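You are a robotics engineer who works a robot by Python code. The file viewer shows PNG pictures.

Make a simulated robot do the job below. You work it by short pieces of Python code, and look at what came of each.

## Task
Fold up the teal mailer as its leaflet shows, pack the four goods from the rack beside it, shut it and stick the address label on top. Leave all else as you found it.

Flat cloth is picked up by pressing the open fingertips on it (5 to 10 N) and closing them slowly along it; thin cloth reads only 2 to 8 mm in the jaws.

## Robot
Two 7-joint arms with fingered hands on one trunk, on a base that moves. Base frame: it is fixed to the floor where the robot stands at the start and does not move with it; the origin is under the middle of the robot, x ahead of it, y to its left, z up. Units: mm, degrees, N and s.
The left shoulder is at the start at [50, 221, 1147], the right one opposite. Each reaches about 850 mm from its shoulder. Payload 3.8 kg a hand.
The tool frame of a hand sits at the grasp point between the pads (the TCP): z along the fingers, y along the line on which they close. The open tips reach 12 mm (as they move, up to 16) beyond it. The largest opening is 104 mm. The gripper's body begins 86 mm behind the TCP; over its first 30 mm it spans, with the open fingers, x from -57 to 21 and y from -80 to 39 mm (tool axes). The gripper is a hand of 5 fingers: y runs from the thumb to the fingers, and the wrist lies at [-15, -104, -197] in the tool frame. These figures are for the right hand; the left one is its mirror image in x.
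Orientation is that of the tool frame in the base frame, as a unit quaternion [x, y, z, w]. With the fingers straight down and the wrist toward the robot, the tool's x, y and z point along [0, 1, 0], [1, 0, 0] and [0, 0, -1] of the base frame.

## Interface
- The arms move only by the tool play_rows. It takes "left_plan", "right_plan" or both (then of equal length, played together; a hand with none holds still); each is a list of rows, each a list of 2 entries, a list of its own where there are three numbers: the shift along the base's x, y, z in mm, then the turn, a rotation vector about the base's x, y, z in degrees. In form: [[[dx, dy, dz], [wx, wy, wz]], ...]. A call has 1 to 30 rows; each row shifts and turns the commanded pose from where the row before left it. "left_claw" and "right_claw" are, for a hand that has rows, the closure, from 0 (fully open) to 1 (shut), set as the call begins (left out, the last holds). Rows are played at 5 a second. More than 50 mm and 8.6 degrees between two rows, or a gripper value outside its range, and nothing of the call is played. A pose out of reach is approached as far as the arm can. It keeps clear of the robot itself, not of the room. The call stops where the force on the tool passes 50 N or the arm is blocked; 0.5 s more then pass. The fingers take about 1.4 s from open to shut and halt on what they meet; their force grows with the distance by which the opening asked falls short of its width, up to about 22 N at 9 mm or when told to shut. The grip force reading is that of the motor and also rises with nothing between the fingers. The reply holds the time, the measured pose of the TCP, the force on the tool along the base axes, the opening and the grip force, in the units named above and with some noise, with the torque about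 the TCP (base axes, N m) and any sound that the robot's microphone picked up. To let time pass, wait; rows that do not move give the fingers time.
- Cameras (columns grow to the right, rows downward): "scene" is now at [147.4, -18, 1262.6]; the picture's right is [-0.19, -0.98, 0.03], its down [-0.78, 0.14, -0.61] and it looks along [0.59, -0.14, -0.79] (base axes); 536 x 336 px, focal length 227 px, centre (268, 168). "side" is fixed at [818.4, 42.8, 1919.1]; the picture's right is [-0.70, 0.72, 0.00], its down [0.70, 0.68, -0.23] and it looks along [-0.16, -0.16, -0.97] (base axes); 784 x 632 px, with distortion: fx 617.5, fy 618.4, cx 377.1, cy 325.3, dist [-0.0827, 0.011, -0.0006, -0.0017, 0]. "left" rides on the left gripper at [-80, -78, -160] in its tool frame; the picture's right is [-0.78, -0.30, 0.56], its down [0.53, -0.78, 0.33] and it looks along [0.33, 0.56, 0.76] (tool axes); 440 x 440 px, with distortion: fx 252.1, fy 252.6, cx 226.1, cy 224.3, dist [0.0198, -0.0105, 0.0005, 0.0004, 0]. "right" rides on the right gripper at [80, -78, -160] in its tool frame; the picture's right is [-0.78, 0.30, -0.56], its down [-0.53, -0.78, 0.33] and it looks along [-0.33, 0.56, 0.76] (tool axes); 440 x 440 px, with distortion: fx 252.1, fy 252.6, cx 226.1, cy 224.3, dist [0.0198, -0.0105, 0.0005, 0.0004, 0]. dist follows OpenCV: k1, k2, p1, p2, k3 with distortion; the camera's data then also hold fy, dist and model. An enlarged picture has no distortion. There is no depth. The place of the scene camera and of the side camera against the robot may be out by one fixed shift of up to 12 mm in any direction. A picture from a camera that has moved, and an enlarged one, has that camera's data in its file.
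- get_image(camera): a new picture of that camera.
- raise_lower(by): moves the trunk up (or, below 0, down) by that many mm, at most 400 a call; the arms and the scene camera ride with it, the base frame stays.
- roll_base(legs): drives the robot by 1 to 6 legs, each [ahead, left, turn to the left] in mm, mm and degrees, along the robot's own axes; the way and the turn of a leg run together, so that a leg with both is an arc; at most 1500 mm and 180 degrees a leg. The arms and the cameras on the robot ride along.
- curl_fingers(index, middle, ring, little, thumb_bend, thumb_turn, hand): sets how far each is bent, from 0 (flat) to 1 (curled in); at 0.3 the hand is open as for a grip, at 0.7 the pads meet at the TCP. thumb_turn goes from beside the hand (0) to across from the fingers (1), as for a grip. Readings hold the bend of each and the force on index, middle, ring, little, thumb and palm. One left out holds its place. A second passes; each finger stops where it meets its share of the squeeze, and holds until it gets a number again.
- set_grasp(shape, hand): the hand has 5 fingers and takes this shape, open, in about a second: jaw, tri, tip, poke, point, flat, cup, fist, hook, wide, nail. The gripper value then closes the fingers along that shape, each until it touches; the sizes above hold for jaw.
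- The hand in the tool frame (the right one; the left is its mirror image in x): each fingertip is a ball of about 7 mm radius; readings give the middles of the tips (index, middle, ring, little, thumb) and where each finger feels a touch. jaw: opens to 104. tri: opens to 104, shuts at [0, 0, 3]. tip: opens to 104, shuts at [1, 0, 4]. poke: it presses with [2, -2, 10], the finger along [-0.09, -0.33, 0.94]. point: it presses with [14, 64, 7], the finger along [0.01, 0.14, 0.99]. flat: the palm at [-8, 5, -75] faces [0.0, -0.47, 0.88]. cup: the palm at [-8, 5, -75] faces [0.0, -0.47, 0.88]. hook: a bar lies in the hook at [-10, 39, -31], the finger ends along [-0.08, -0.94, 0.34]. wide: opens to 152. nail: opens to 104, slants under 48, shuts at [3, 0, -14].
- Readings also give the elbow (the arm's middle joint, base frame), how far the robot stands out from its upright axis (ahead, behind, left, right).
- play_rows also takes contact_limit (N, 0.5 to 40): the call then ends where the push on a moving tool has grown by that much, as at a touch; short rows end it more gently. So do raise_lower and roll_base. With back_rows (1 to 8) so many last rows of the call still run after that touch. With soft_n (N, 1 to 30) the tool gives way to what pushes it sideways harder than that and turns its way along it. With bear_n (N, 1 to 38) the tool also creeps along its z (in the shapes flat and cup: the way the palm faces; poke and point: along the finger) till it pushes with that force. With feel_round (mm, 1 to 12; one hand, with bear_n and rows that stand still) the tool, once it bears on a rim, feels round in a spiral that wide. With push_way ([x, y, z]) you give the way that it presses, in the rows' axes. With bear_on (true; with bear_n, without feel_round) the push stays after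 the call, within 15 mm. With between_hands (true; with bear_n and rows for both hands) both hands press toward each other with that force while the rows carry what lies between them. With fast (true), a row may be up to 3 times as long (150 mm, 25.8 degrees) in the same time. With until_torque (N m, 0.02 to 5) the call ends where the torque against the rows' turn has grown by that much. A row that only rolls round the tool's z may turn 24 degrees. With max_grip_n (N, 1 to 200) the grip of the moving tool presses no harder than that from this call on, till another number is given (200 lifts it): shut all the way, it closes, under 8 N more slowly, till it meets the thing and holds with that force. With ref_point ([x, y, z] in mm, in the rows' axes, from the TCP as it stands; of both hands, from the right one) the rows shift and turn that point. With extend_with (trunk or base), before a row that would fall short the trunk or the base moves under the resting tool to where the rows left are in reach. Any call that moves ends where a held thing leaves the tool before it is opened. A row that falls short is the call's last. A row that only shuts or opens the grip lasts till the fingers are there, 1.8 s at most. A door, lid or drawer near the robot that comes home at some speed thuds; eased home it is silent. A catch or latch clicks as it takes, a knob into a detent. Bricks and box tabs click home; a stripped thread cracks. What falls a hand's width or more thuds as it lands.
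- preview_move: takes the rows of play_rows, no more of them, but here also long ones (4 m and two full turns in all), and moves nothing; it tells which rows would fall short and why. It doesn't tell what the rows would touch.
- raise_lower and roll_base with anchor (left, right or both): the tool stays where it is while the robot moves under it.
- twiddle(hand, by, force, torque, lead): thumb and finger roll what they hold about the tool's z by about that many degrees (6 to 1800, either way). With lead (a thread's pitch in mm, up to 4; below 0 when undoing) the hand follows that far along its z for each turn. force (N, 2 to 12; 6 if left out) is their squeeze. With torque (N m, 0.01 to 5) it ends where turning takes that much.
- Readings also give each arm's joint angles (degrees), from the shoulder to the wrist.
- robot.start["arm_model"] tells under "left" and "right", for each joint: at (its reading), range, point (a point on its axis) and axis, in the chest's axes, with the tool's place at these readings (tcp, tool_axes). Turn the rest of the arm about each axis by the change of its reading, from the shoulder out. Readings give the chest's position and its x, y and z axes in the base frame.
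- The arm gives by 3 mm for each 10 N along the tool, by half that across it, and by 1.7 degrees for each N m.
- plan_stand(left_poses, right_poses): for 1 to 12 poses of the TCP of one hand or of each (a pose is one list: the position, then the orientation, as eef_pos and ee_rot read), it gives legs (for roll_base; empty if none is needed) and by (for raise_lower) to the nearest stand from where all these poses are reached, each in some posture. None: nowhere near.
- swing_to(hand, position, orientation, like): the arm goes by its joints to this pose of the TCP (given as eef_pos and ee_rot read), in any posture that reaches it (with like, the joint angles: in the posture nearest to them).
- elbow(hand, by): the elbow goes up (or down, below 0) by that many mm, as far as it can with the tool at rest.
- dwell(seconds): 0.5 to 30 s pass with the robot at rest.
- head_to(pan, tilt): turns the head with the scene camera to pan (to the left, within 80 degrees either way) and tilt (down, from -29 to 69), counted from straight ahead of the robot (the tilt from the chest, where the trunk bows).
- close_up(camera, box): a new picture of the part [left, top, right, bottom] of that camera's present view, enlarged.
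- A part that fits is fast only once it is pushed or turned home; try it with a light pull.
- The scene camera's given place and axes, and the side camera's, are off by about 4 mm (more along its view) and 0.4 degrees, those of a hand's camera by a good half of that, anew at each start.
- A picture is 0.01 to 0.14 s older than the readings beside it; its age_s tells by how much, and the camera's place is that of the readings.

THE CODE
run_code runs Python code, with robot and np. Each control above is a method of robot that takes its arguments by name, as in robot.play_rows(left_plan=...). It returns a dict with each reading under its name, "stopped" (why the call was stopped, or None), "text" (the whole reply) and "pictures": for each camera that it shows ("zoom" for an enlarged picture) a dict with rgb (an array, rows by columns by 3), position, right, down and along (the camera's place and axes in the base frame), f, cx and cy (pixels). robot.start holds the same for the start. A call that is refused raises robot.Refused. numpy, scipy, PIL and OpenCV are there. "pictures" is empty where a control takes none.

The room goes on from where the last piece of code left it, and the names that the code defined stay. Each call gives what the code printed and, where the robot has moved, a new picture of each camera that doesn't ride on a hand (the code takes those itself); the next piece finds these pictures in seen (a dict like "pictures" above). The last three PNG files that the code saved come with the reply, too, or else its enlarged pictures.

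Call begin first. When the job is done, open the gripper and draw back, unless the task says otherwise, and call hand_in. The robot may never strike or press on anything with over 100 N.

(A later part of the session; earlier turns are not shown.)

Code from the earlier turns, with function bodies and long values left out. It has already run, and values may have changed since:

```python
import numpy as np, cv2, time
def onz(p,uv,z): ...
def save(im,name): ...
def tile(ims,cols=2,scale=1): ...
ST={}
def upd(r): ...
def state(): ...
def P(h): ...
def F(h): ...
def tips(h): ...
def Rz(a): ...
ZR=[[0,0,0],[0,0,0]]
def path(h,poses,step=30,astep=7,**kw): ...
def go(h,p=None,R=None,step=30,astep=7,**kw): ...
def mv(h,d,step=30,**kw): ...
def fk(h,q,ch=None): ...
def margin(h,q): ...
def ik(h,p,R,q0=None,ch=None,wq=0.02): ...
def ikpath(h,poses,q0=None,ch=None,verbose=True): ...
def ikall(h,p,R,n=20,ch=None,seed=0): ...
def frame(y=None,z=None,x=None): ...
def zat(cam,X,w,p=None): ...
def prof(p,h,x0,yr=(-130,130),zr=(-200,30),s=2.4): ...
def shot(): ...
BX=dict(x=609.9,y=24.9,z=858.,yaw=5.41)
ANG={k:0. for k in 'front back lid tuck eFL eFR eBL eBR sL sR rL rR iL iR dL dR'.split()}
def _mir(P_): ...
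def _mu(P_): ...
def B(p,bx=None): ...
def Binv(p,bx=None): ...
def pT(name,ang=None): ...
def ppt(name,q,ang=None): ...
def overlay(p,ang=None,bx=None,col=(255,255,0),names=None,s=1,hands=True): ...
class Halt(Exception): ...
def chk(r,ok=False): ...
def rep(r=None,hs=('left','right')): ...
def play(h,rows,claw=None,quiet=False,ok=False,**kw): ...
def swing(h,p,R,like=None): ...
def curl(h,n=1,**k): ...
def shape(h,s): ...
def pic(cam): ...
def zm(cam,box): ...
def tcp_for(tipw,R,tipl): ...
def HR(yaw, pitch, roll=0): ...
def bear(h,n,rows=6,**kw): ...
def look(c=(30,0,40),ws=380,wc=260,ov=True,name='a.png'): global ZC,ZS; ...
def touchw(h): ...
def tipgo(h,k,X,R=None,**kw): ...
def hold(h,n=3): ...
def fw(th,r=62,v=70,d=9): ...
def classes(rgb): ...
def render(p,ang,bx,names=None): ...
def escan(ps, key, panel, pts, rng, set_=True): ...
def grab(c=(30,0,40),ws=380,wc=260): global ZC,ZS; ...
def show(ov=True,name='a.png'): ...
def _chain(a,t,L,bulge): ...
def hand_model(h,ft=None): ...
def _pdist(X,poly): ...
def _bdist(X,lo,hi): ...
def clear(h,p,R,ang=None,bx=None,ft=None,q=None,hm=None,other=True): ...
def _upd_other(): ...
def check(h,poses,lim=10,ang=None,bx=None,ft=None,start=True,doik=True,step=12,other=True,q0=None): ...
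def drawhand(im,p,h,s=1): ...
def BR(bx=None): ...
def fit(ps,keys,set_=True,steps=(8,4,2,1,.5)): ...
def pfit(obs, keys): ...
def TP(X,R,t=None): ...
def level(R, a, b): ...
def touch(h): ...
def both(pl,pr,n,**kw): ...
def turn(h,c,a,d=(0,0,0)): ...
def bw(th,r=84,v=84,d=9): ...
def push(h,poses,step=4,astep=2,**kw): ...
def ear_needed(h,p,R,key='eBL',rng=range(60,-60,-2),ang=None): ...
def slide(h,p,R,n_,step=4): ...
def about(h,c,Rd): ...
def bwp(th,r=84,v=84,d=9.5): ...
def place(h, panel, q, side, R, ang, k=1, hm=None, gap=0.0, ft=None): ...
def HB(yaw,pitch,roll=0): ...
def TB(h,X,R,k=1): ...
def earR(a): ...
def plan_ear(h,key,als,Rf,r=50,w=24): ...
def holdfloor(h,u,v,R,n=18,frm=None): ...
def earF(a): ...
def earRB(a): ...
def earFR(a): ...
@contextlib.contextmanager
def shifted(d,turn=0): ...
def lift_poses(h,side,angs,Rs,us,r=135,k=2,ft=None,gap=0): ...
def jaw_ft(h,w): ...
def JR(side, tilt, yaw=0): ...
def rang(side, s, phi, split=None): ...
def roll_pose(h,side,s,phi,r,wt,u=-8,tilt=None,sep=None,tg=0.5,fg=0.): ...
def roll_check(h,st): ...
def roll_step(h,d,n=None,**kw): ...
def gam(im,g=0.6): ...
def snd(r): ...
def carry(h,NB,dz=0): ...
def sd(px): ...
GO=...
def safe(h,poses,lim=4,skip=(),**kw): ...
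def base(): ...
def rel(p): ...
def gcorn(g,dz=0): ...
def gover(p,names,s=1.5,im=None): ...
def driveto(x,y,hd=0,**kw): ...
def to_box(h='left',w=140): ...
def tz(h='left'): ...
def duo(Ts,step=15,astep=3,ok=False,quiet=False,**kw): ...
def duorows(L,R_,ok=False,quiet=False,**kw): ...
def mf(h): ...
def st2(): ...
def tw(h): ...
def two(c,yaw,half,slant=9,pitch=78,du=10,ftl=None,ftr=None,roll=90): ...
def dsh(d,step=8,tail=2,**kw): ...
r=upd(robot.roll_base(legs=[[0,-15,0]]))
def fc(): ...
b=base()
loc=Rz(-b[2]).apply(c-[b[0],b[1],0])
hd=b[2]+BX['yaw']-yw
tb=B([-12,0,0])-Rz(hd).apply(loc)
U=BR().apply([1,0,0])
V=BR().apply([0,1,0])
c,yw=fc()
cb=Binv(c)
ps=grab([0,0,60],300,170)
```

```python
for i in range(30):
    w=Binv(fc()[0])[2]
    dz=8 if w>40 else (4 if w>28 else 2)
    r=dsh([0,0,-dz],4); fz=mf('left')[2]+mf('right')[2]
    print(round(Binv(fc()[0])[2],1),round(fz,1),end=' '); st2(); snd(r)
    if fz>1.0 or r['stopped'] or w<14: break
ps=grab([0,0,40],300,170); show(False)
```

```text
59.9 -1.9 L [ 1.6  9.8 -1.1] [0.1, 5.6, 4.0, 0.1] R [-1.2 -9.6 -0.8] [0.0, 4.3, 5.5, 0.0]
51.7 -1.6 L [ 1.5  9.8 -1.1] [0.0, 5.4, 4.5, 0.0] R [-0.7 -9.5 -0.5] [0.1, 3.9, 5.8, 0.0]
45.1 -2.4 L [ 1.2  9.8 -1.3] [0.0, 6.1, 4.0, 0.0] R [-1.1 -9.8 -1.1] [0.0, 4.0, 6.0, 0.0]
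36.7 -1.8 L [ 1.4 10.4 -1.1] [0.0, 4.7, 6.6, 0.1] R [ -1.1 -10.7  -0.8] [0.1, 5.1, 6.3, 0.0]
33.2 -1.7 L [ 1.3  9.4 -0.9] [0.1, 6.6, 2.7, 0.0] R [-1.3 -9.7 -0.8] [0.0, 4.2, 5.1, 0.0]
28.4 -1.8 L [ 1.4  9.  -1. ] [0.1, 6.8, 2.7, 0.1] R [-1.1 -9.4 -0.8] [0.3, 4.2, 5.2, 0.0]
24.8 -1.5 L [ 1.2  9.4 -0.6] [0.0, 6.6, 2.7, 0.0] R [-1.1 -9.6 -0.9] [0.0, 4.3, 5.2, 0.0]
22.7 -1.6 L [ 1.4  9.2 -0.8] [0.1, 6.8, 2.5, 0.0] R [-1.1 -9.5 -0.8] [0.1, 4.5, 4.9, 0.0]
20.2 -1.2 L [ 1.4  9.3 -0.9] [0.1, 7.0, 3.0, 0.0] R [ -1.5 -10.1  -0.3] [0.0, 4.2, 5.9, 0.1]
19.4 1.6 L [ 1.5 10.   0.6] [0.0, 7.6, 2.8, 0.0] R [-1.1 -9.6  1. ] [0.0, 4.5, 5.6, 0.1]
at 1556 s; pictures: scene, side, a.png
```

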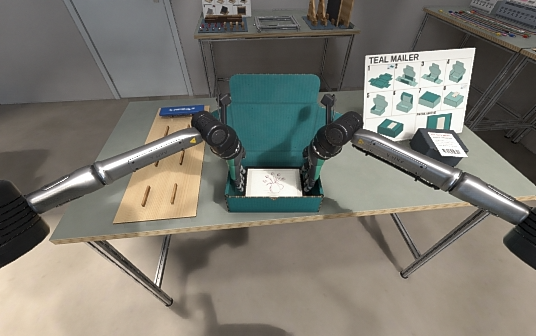

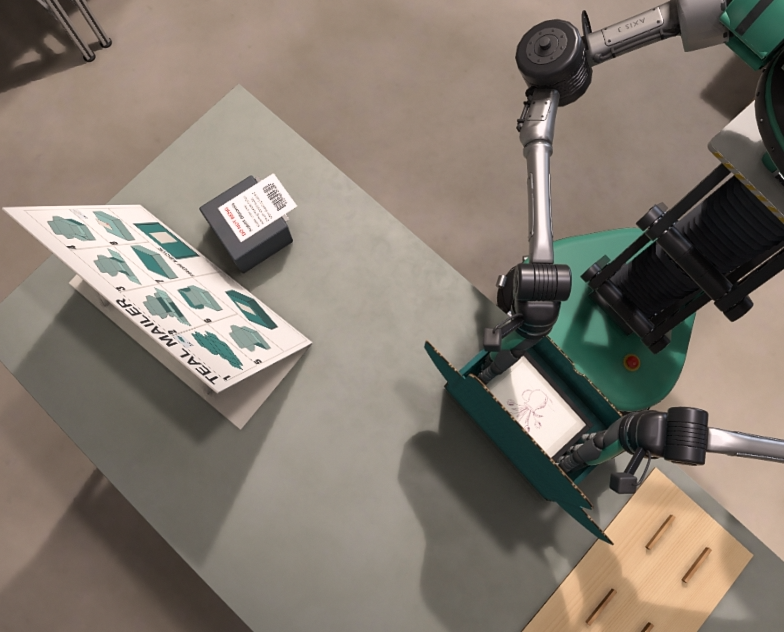

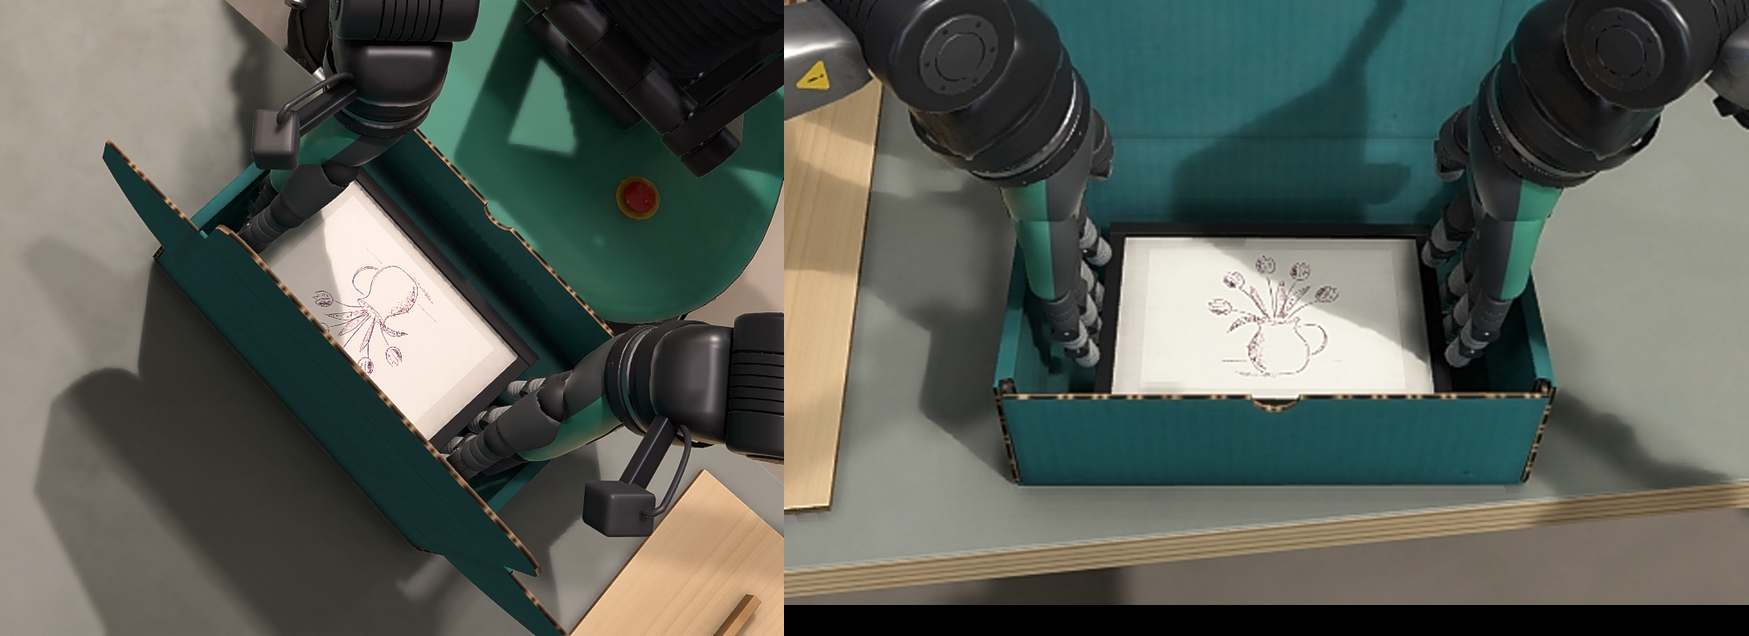

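```python
c,yw=fc()
for i in range(10):
    L=[[(V*0.75).tolist(),(U*0.35).tolist()]]*2+[ZR]*2; Rr=[[(-V*0.75).tolist(),(-U*0.35).tolist()]]*2+[ZR]*2
    r=duorows(L,Rr,ok=True,quiet=True); sq=(mf('left')-mf('right'))@V/2
    if max(ST['left_finger forces'][:4]+ST['right_finger forces'][:4])<0.3: break
st2(); print(i,Binv(tips('left')[:4]).round().tolist(),Binv(tips('right')[:4]).round().tolist())
r=duorows(L,Rr,ok=True,quiet=True); st2()
for h in('left','right'): check(h,[(P(h)+[0,0,5],None)],lim=8,doik=False)
for dz in (8,12,20):
    dsh([0,0,dz],5); st2()
dsh([-10,0,70],12); st2()
ps=grab([0,0,40],300,170); fit(ps,['x','y','yaw']); show(False)
```

```text
L [-0.3  0.6  0.1] [0.1, 0.0, 0.0, 0.1] R [ 0.  -0.1 -0. ] [0.1, 0.1, 0.0, 0.0]
5 [[39.0, 101.0, 39.0], [21.0, 104.0, 21.0], [-2.0, 99.0, 24.0], [-31.0, 103.0, 40.0]] [[37.0, -92.0, 40.0], [19.0, -98.0, 21.0], [-4.0, -98.0, 25.0], [-33.0, -97.0, 42.0]]
L [ 0.5 -0.1 -0.4] [0.0, 0.0, 0.0, 0.0] R [-0.2 -0.1  0. ] [0.1, 0.0, 0.0, 0.0]
0 [575. 192. 956.]  eBL:middle1 7 eFL:little1 3 sL:little1 5 rL:little1 -2 iL:little1 -3
0 [570. 139. 954.]  eFR:little1 4 sR:little1 6 rR:little1 -1 iR:little1 -2
L [-0.1 -0.1  0. ] [0.1, 0.0, 0.0, 0.0] R [ 0.1  0.1 -0.1] [0.1, 0.0, 0.0, 0.0]
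L [-0.2  0.  -0.2] [0.0, 0.0, 0.0, 0.0] R [-0.1  0.4  0.1] [0.0, 0.0, 0.1, 0.1]
L [-0.6  0.  -0.1] [0.0, 0.1, 0.1, 0.1] R [0.  0.1 0. ] [0.0, 0.0, 0.1, 0.0]
L [0.1 0.  0.6] [0.1, 0.0, 0.0, 0.0] R [-0.1  0.1  0.2] [0.0, 0.1, 0.1, 0.1]
fit x=567.0 y=162.0 yaw=-4.8
at 1570 s; pictures: scene, side, a.png
```

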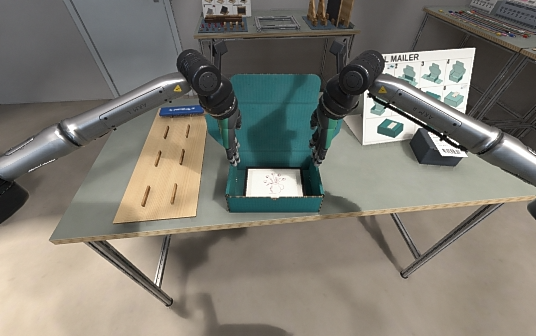

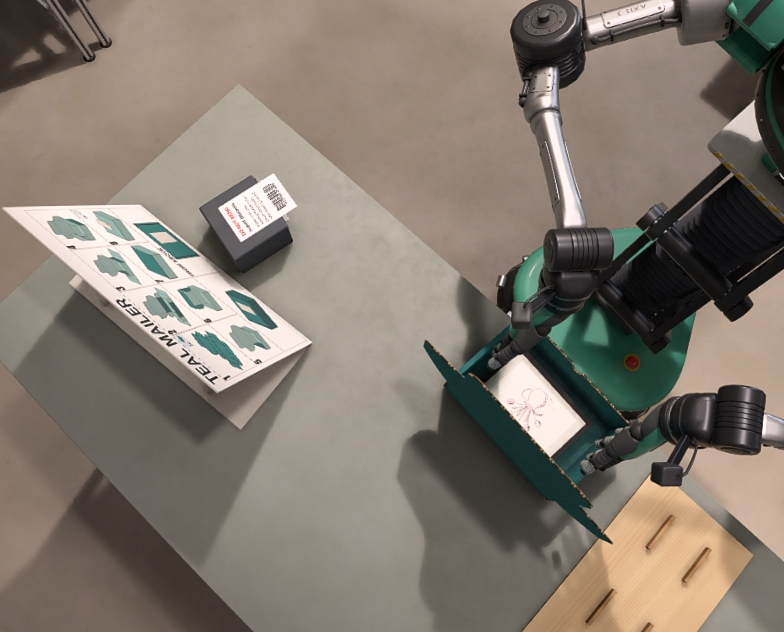

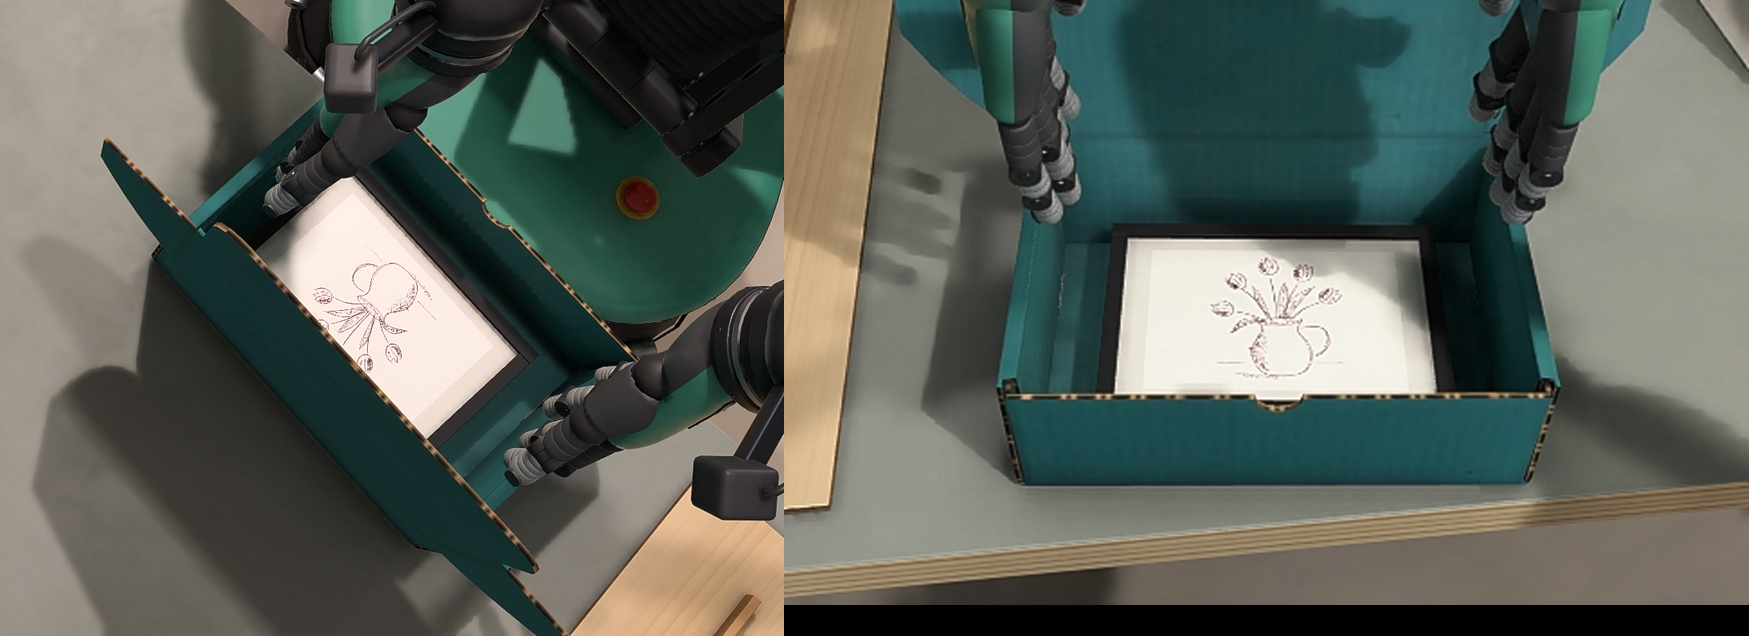

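```python
driveto(-230,280,0)
b=base()
swing('right',rel([170,-450,780]),HR(0,45),like=[-49,10,40,116,63,-46,-43])
shape('right','jaw'); shape('left','jaw')
swing('left',rel([560,230,1130]),HR(0,40.5),like=[58,40,-30,110,45,-90,35])
r=upd(robot.raise_lower(by=-250)); rep(r); print(ST['chest position'],ST['chest axes'],ST['stands out'],base())
go('left',rel([600,225,1000]),HR(0,40.5),ok=True)
g=GO['pen']
for bx_ in (150,170,190):
    with shifted([bx_-base()[0],280-base()[1],0]):
        ikpath('left',[(np.array([993,505,872]),HR(2,40.5)),(np.array([993,505,920]),HR(2,40.5)),(B([10,0,130]),HB(0,40.5))])
```

```text
base [-243.8  268.9    0.3]
r p [ -71.9 -180.9  778.9] F [-0.1  0.8  0. ] w 0.1 ff [0.0, 0.0, 0.1, 0.1, 0.0, 0.1] q [-50, 12, 37, 113, 57, -48, -38]
l p [ 315.1  502.1 1130.2] F [ 0.1 -0.1 -0.6] w 96.1 ff [0.0, 0.1, 0.1, 0.1, 0.1, 0.0] q [55, 42, -34, 102, 44, -91, 32]
l p [313.4 502.2 881.6] F [ 0.3 -0.5 -0.5] w 96.1 ff [0.1, 0.0, 0.0, 0.1, 0.1, 0.0] q [59, 40, -18, 120, 41, -105, 33]
r p [ -71.8 -181.1  531.4] F [ 0.7  0.5 -0.3] w 102.9 ff [0.1, 0.1, 0.0, 0.1, 0.0, 0.0] q [-56, 17, 38, 119, 74, -33, -43]
[-183.8, 270.3, 1023.1] [[0.9507, 0.0054, -0.3101], [-0.0056, 1.0, 0.0], [0.3101, 0.0017, 0.9507]] [634.0, 387.0, 481.0, 516.0] [-243.9  268.9    0.3]
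l p [355.4 494.8 996.5] F [0.3 0.2 0.6] w 96.1 ff [0.0, 0.0, 0.0, 0.0, 0.0, 0.1] q [94, 44, -39, 101, 58, -105, 36]
[993 505 872] q [108   4 -38  11  36 -59   5] err 10.9 2.8 marg 9 elbow [ 540.  509. 1035.] wrist [ 868.  516. 1063.]
[993 505 920] q [112   4 -36  11  33 -63   5] err 13.7 3.6 marg 9 elbow [ 537.  509. 1056.] wrist [ 862.  516. 1108.]
[577. 161. 982.] q [ 127    5  -76  105   75 -103   91] err 0.0 0.0 marg 12 elbow [ 523.  504. 1112.] wrist [ 474.  185. 1179.]
[993 505 872] q [109   7 -50  14  47 -63   7] err 0.6 0.1 marg 12 elbow [ 560.  516. 1033.] wrist [ 887.  516. 1069.]
[993 505 920] q [114   5 -49  11  47 -65   5] err 3.6 1.0 marg 9 elbow [ 557.  510. 1059.] wrist [ 881.  516. 1115.]
[577. 161. 982.] q [ 130    6  -77  108   79 -102   95] err 0.0 0.0 marg 13 elbow [ 537.  504. 1127.] wrist [ 474.  185. 1179.]
[993 505 872] q [101  17 -50  39  45 -71  16] err 0.0 0.0 marg 37 elbow [573. 570. 992.] wrist [ 888.  516. 1069.]
[993 505 920] q [107  15 -50  34  46 -74  14] err 0.0 0.0 marg 32 elbow [ 576.  558. 1022.] wrist [ 888.  516. 1117.]
[577. 161. 982.] q [ 132    5  -77  110   81 -102   98] err 0.0 0.0 marg 13 elbow [ 553.  502. 1136.] wrist [ 474.  185. 1179.]
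at 1588 s; pictures: scene, side
```

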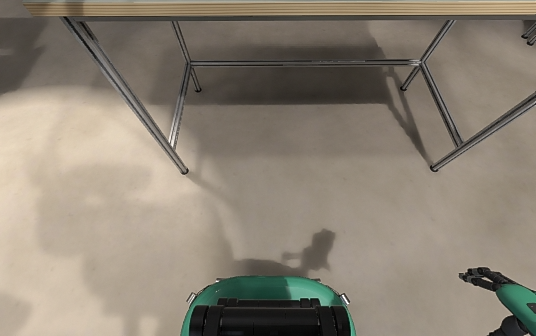

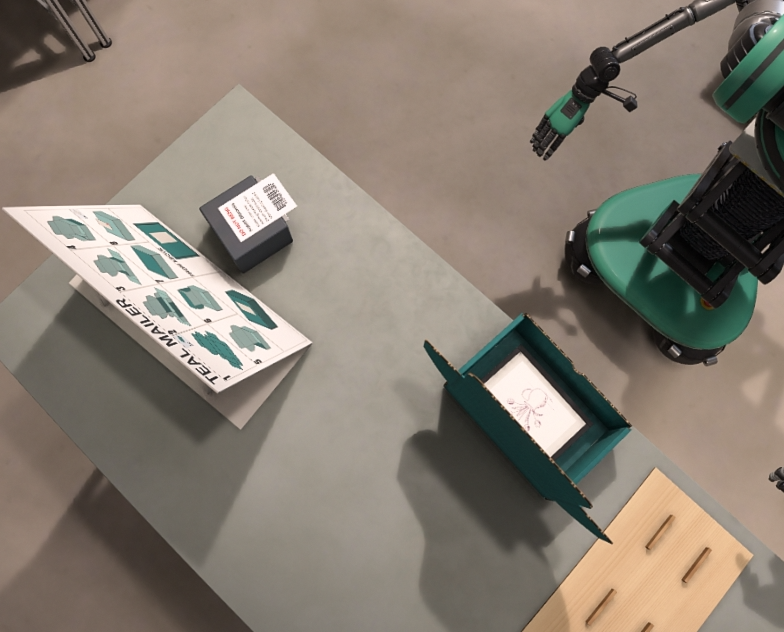

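```python
print(onz(seen['scene'],[(186,173),(434,170)],0))
upd(robot.head_to(pan=15,tilt=10))
driveto(120,280,0); driveto(183,280,0)
play('left',[ZR]*3,claw=1-78/104,quiet=True)
R=HR(2.3,40.5)
safe('left',[(np.array([930,505,950]),R),(np.array([993,503,915]),R)],lim=8,step=20)
L1=pic('left'); S1=zat('scene',[993,500,880],90)
GO['pen']['c']=[993,505,880]
save(tile([gover(L1,['pen'],1.8),gover(S1,['pen'],1.8)]),'c.png')
```

```text
[[ 496.1  714.1    0. ]
 [ 520.9 -627.8    0. ]]
base [106.7 278.8   0.6]
base [184.  280.    0.4]
0 [930. 505. 950.]  
1 [993. 503. 915.]  
l p [991.3 500.6 913.6] F [0.2 0.2 0.3] w 80.9 ff [0.0, 0.0, 0.0, 0.1, 0.0, 0.0] q [106, 14, -47, 33, 43, -73, 14]
at 1601 s; pictures: scene, side, c.png
```

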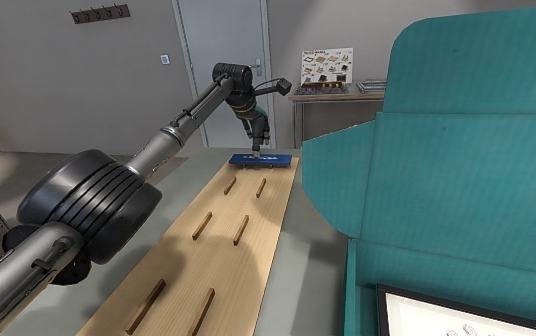

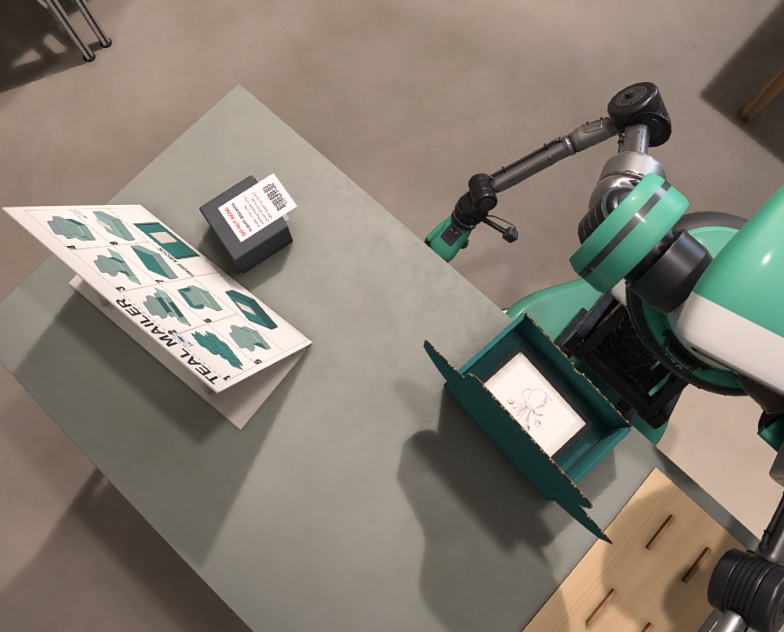

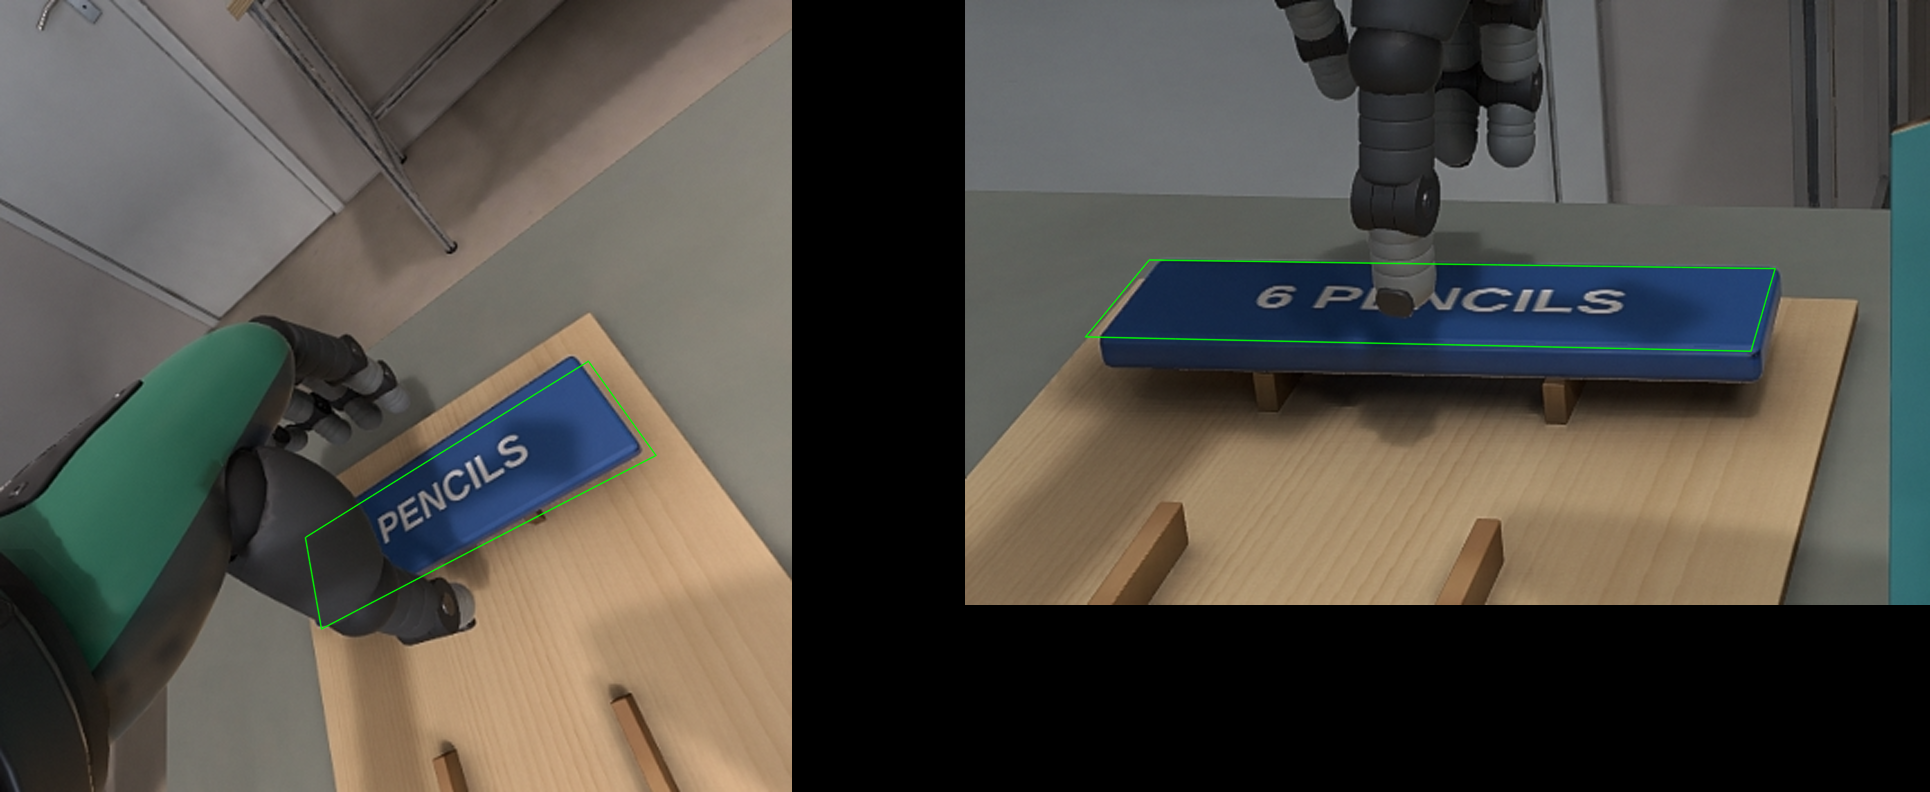

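```python
pg=np.array([995.5,501,876])
go('left',pg+[0,0,22],R,step=6,quiet=True)
r=go('left',pg,R,step=3,contact_limit=2.5,ok=True)
r=play('left',[ZR]*6,claw=1.0,max_grip_n=8,ok=True)
print(tips('left').round(1).tolist(),tz())
r=mv('left',[-3,0,10],step=4,ok=True); snd(r)
for i in range(2):
    r=upd(robot.dwell(seconds=4)); print(ST['left_grip_width'],ST['left_mean force'],tz(),ST['left_finger forces'])
save(tile([pic('left'),zat('scene',P('left'),90)],scale=1.7),'c.png')
```

```text
l p [996.7 498.4 875.8] F [-0.6  0.7 -0.3] w 80.9 ff [0.0, 0.0, 0.1, 0.1, 0.0, 0.1] q [102, 14, -47, 34, 42, -70, 15]
l p [996.7 498.3 876.1] F [-0.6 -0.3  0.6] w 45.9 ff [5.2, 2.6, 0.6, 0.0, 8.4, 0.0] q [102, 14, -47, 34, 42, -70, 15]
[[1024.2, 494.2, 872.2], [1022.2, 510.3, 872.3], [1021.0, 526.4, 876.5], [1038.4, 543.1, 889.1], [960.7, 497.2, 873.3]] [4.4, 3.8, 0.3, None, 3.3]
l p [994.5 499.6 887.2] F [-0.2  0.4 -0.5] w 46.0 ff [5.3, 2.6, 0.7, 0.0, 8.6, 0.0] q [103, 14, -47, 35, 42, -72, 14]
45.7 [-0.09, -0.02, -0.79] [3.0, 3.3, -0.6, None, 3.5] [4.3, 2.7, 1.3, 0.0, 8.2, 0.0]
45.7 [0.07, 0.03, -0.73] [3.9, 4.6, 0.4, None, 2.7] [4.3, 2.8, 1.2, 0.1, 8.2, 0.0]
at 1615 s; pictures: scene, side, c.png
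```

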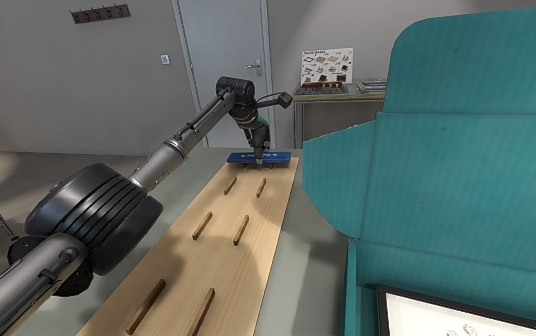

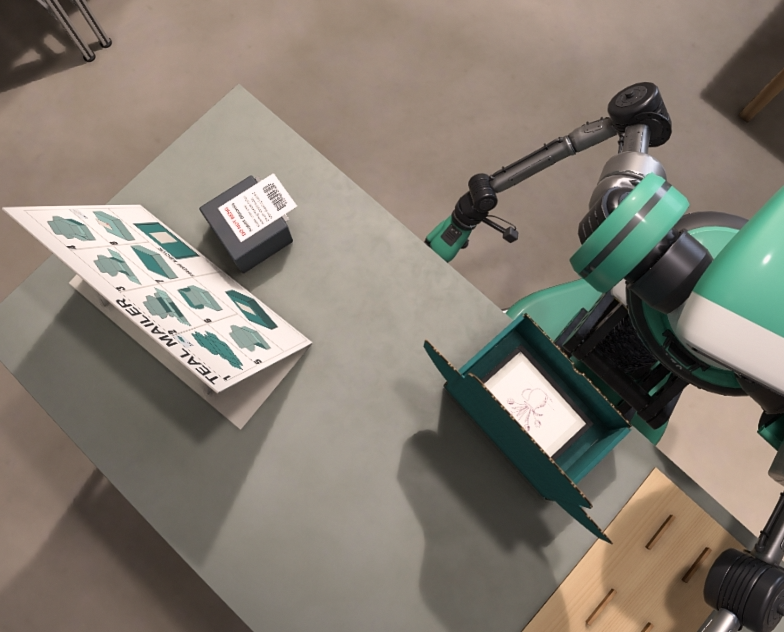

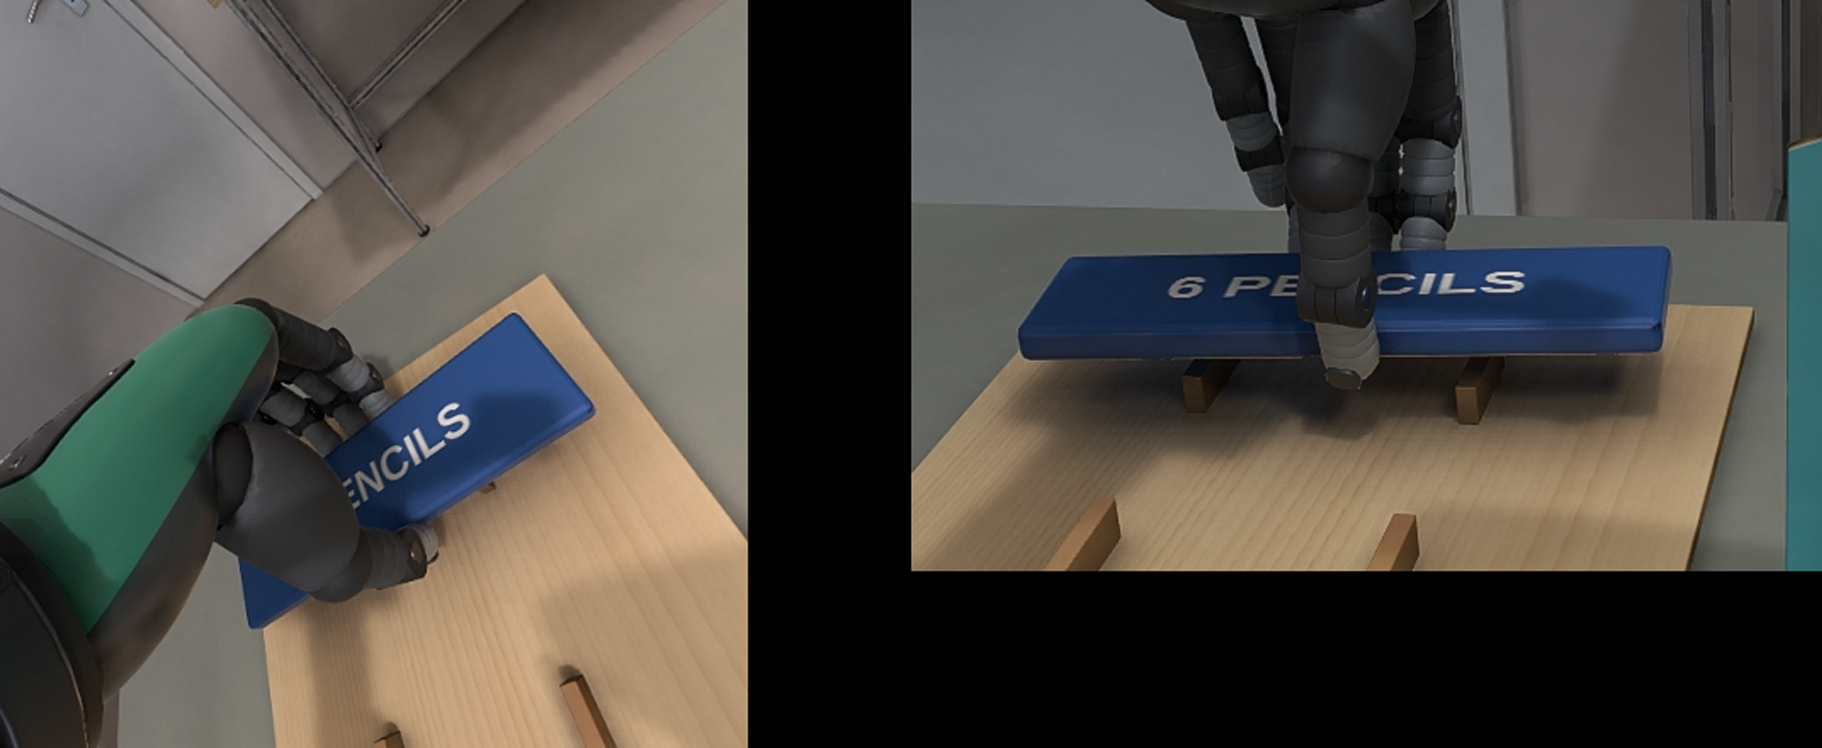

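```python
path('left',[(P('left')+[-10,0,25],None),(np.array([800,505,935]),HR(0,40.5))],step=15,astep=2); print(tz())
driveto(35,280,0)
r=upd(robot.raise_lower(by=110)); rep(r,('left',))
safe('left',[(np.array([565,490,1000]),HB(0,40.5))],lim=15,step=15)
driveto(35,80,0)
upd(robot.head_to(pan=10,tilt=35))
ps=grab([0,0,40],380,260); fit(ps,['x','y','yaw'])
safe('left',[(B([12,-3,125]),HB(0,40.5))],lim=8,step=15)
print(tz(),ST['left_grip_width'])
ps=grab([0,0,80],320,220); show(True); save(overlay(pic('left'),s=1.8),'c.png')
```

```text
l p [797.9 504.6 935.1] F [-0.2  0.3 -0.4] w 45.7 ff [4.4, 2.6, 1.2, 0.0, 8.3, 0.0] q [85, 46, -40, 104, 54, -98, 38]
[4.0, 4.1, -0.4, None, 3.1]
base [ 33.5 284.2  -0.1]
l p [ 652.   501.9 1041.2] F [ 0.6 -0.7 -0.6] w 45.7 ff [4.4, 2.6, 1.2, 0.0, 8.2, 0.0] q [70, 34, -31, 94, 41, -98, 28]
0 [ 565.  490. 1000.]  
l p [ 563.7  489.  1004. ] F [-0.5  0.3 -0.8] w 45.8 ff [4.0, 3.0, 1.1, 0.0, 8.3, 0.1] q [54, 43, -25, 117, 46, -100, 34]
base [38.2 81.9 -0.4]
fit x=567.0 y=162.5 yaw=-4.8
0 [579. 159. 977.]  
l p [579.8 158.5 975.7] F [-0.7 -0.6 -0.1] w 45.8 ff [4.3, 2.7, 1.0, 0.0, 8.0, 0.0] q [62, 25, -41, 110, 32, -102, 43]
[4.1, 3.2, -1.1, None, 3.0] 45.8
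at 1630 s; pictures: scene, side, a.png, c.png
```

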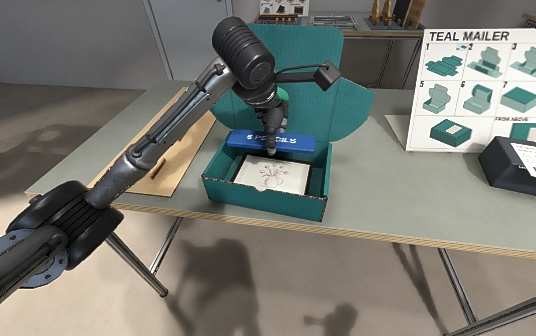

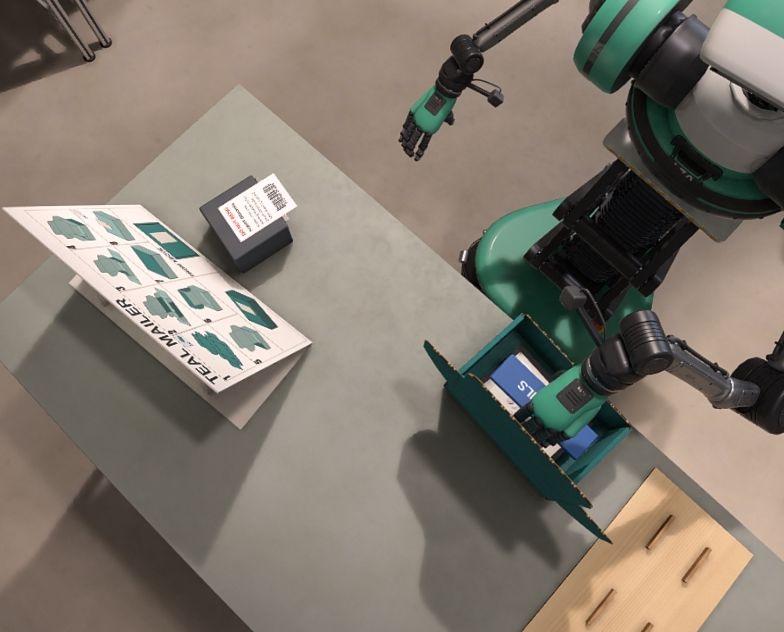

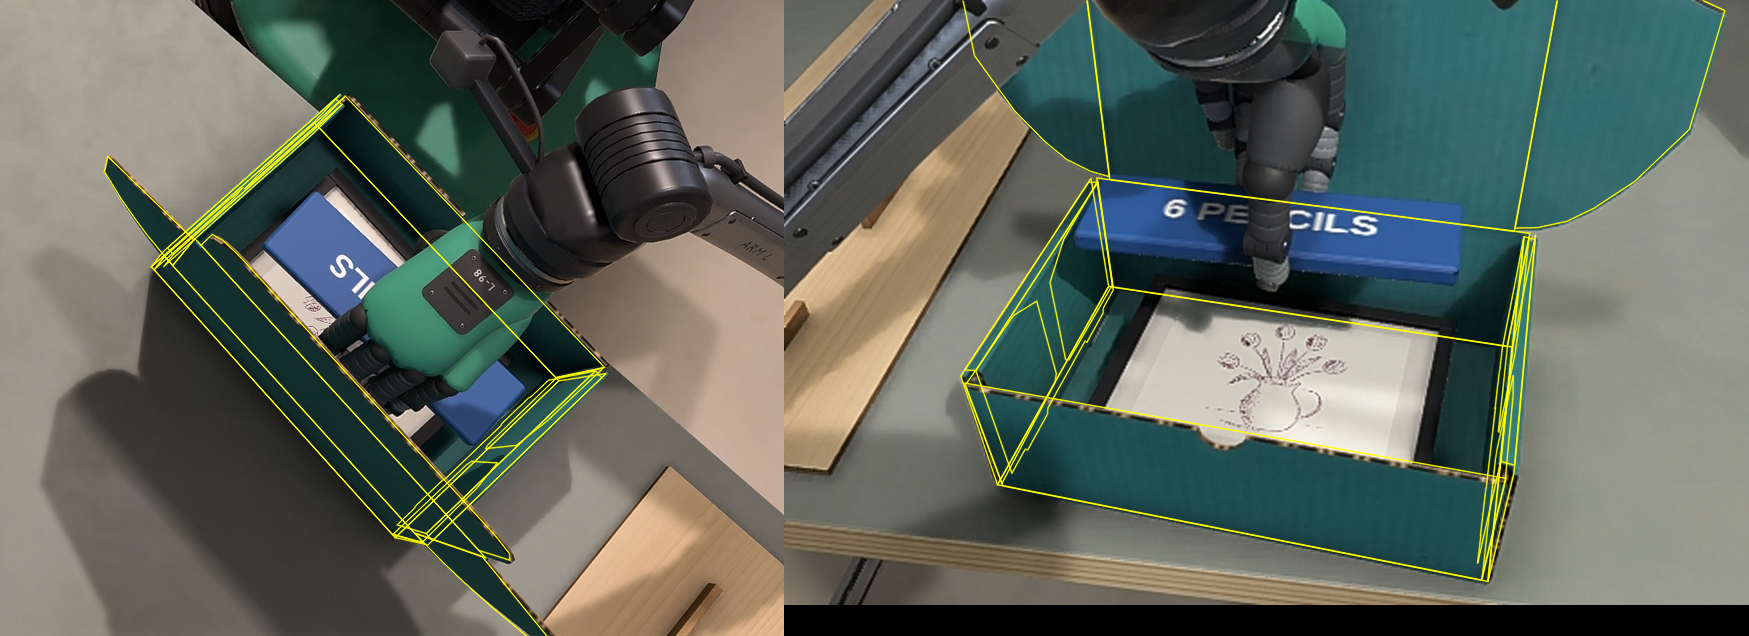

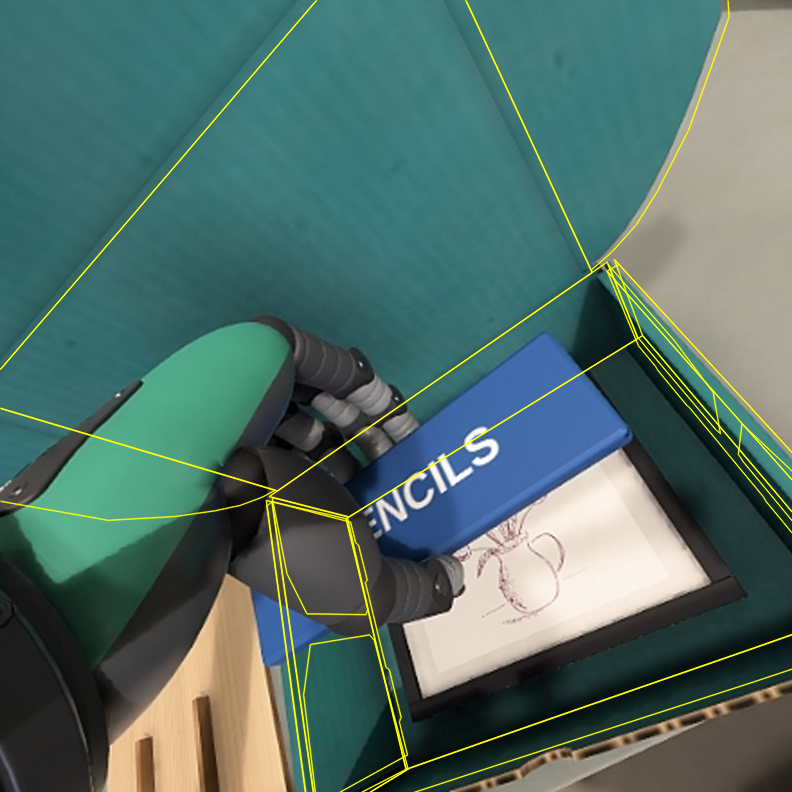

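```python
import inspect
state()
print(BX, ANG)
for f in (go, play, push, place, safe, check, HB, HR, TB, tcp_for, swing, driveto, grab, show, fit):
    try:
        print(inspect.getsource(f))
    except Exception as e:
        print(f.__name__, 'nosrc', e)
```

```text
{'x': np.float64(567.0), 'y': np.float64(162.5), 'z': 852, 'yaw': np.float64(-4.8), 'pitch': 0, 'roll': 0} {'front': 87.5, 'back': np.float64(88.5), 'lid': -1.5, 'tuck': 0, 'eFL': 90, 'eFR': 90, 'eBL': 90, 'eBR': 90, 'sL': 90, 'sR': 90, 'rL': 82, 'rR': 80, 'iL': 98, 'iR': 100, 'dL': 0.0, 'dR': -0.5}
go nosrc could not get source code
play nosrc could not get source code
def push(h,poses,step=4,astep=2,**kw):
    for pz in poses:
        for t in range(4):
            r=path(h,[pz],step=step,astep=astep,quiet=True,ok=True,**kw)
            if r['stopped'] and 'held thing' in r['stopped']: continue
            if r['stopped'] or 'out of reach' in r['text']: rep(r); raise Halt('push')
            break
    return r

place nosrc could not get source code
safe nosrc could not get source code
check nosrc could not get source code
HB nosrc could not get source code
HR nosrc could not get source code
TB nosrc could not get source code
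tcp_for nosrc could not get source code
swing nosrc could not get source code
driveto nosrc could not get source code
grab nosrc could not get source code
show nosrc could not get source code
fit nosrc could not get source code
at 1631 s; pictures: scene, side
```

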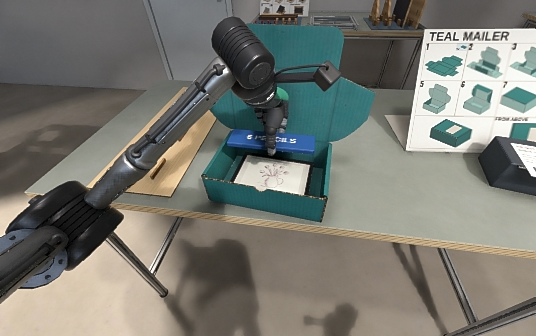

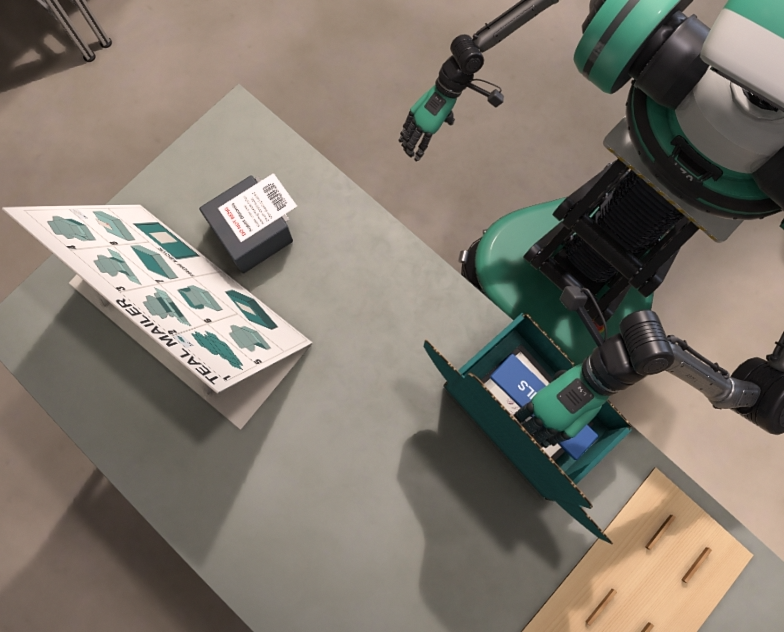

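```python
h='left'
print(Binv(P(h)), ST['left_fingertips'], F(h))
check(h,[(B([12,-3,60]),HB(0,40.5)),(B([12,-3,36]),HB(0,40.5))],lim=25)
go(h,B([12,-3,62]),HB(0,40.5),step=8)
L=pic('left'); ps=grab([0,0,40],300,200)
save(tile([ps[0]['rgb'],cv2.resize(ps[1]['rgb'],None,fx=1.45,fy=1.45),cv2.resize(L['rgb'],None,fx=1.4,fy=1.4)],2),'a.png')
print(mf(h))
```

```text
[ 12.8  -2.7 123.7] [[-5.5, 26.6, 3.3], [10.1, 26.3, 3.5], [28.1, 25.6, -1.0], [43.1, 43.4, -13.0], [-0.2, -36.5, 2.9]] [ 0.4 -0.2 -1.2]
0 [579. 159. 912.] q [54, 28, -44, 110, 28, -94, 44] err 0 marg 18 lid:middle1 15 back:middle1 18
1 [579. 159. 888.] q [52, 29, -45, 110, 26, -91, 45] err 0 marg 24 back:middle1 14 lid:middle1 15
l p [578.5 157.1 914.6] F [-0.2  0.1 -1. ] w 45.8 ff [4.3, 2.7, 1.0, 0.1, 8.1, 0.1] q [55, 27, -44, 110, 28, -95, 45]
[-0.1 -0.  -0.6]
at 1633 s; pictures: scene, side, a.png
```

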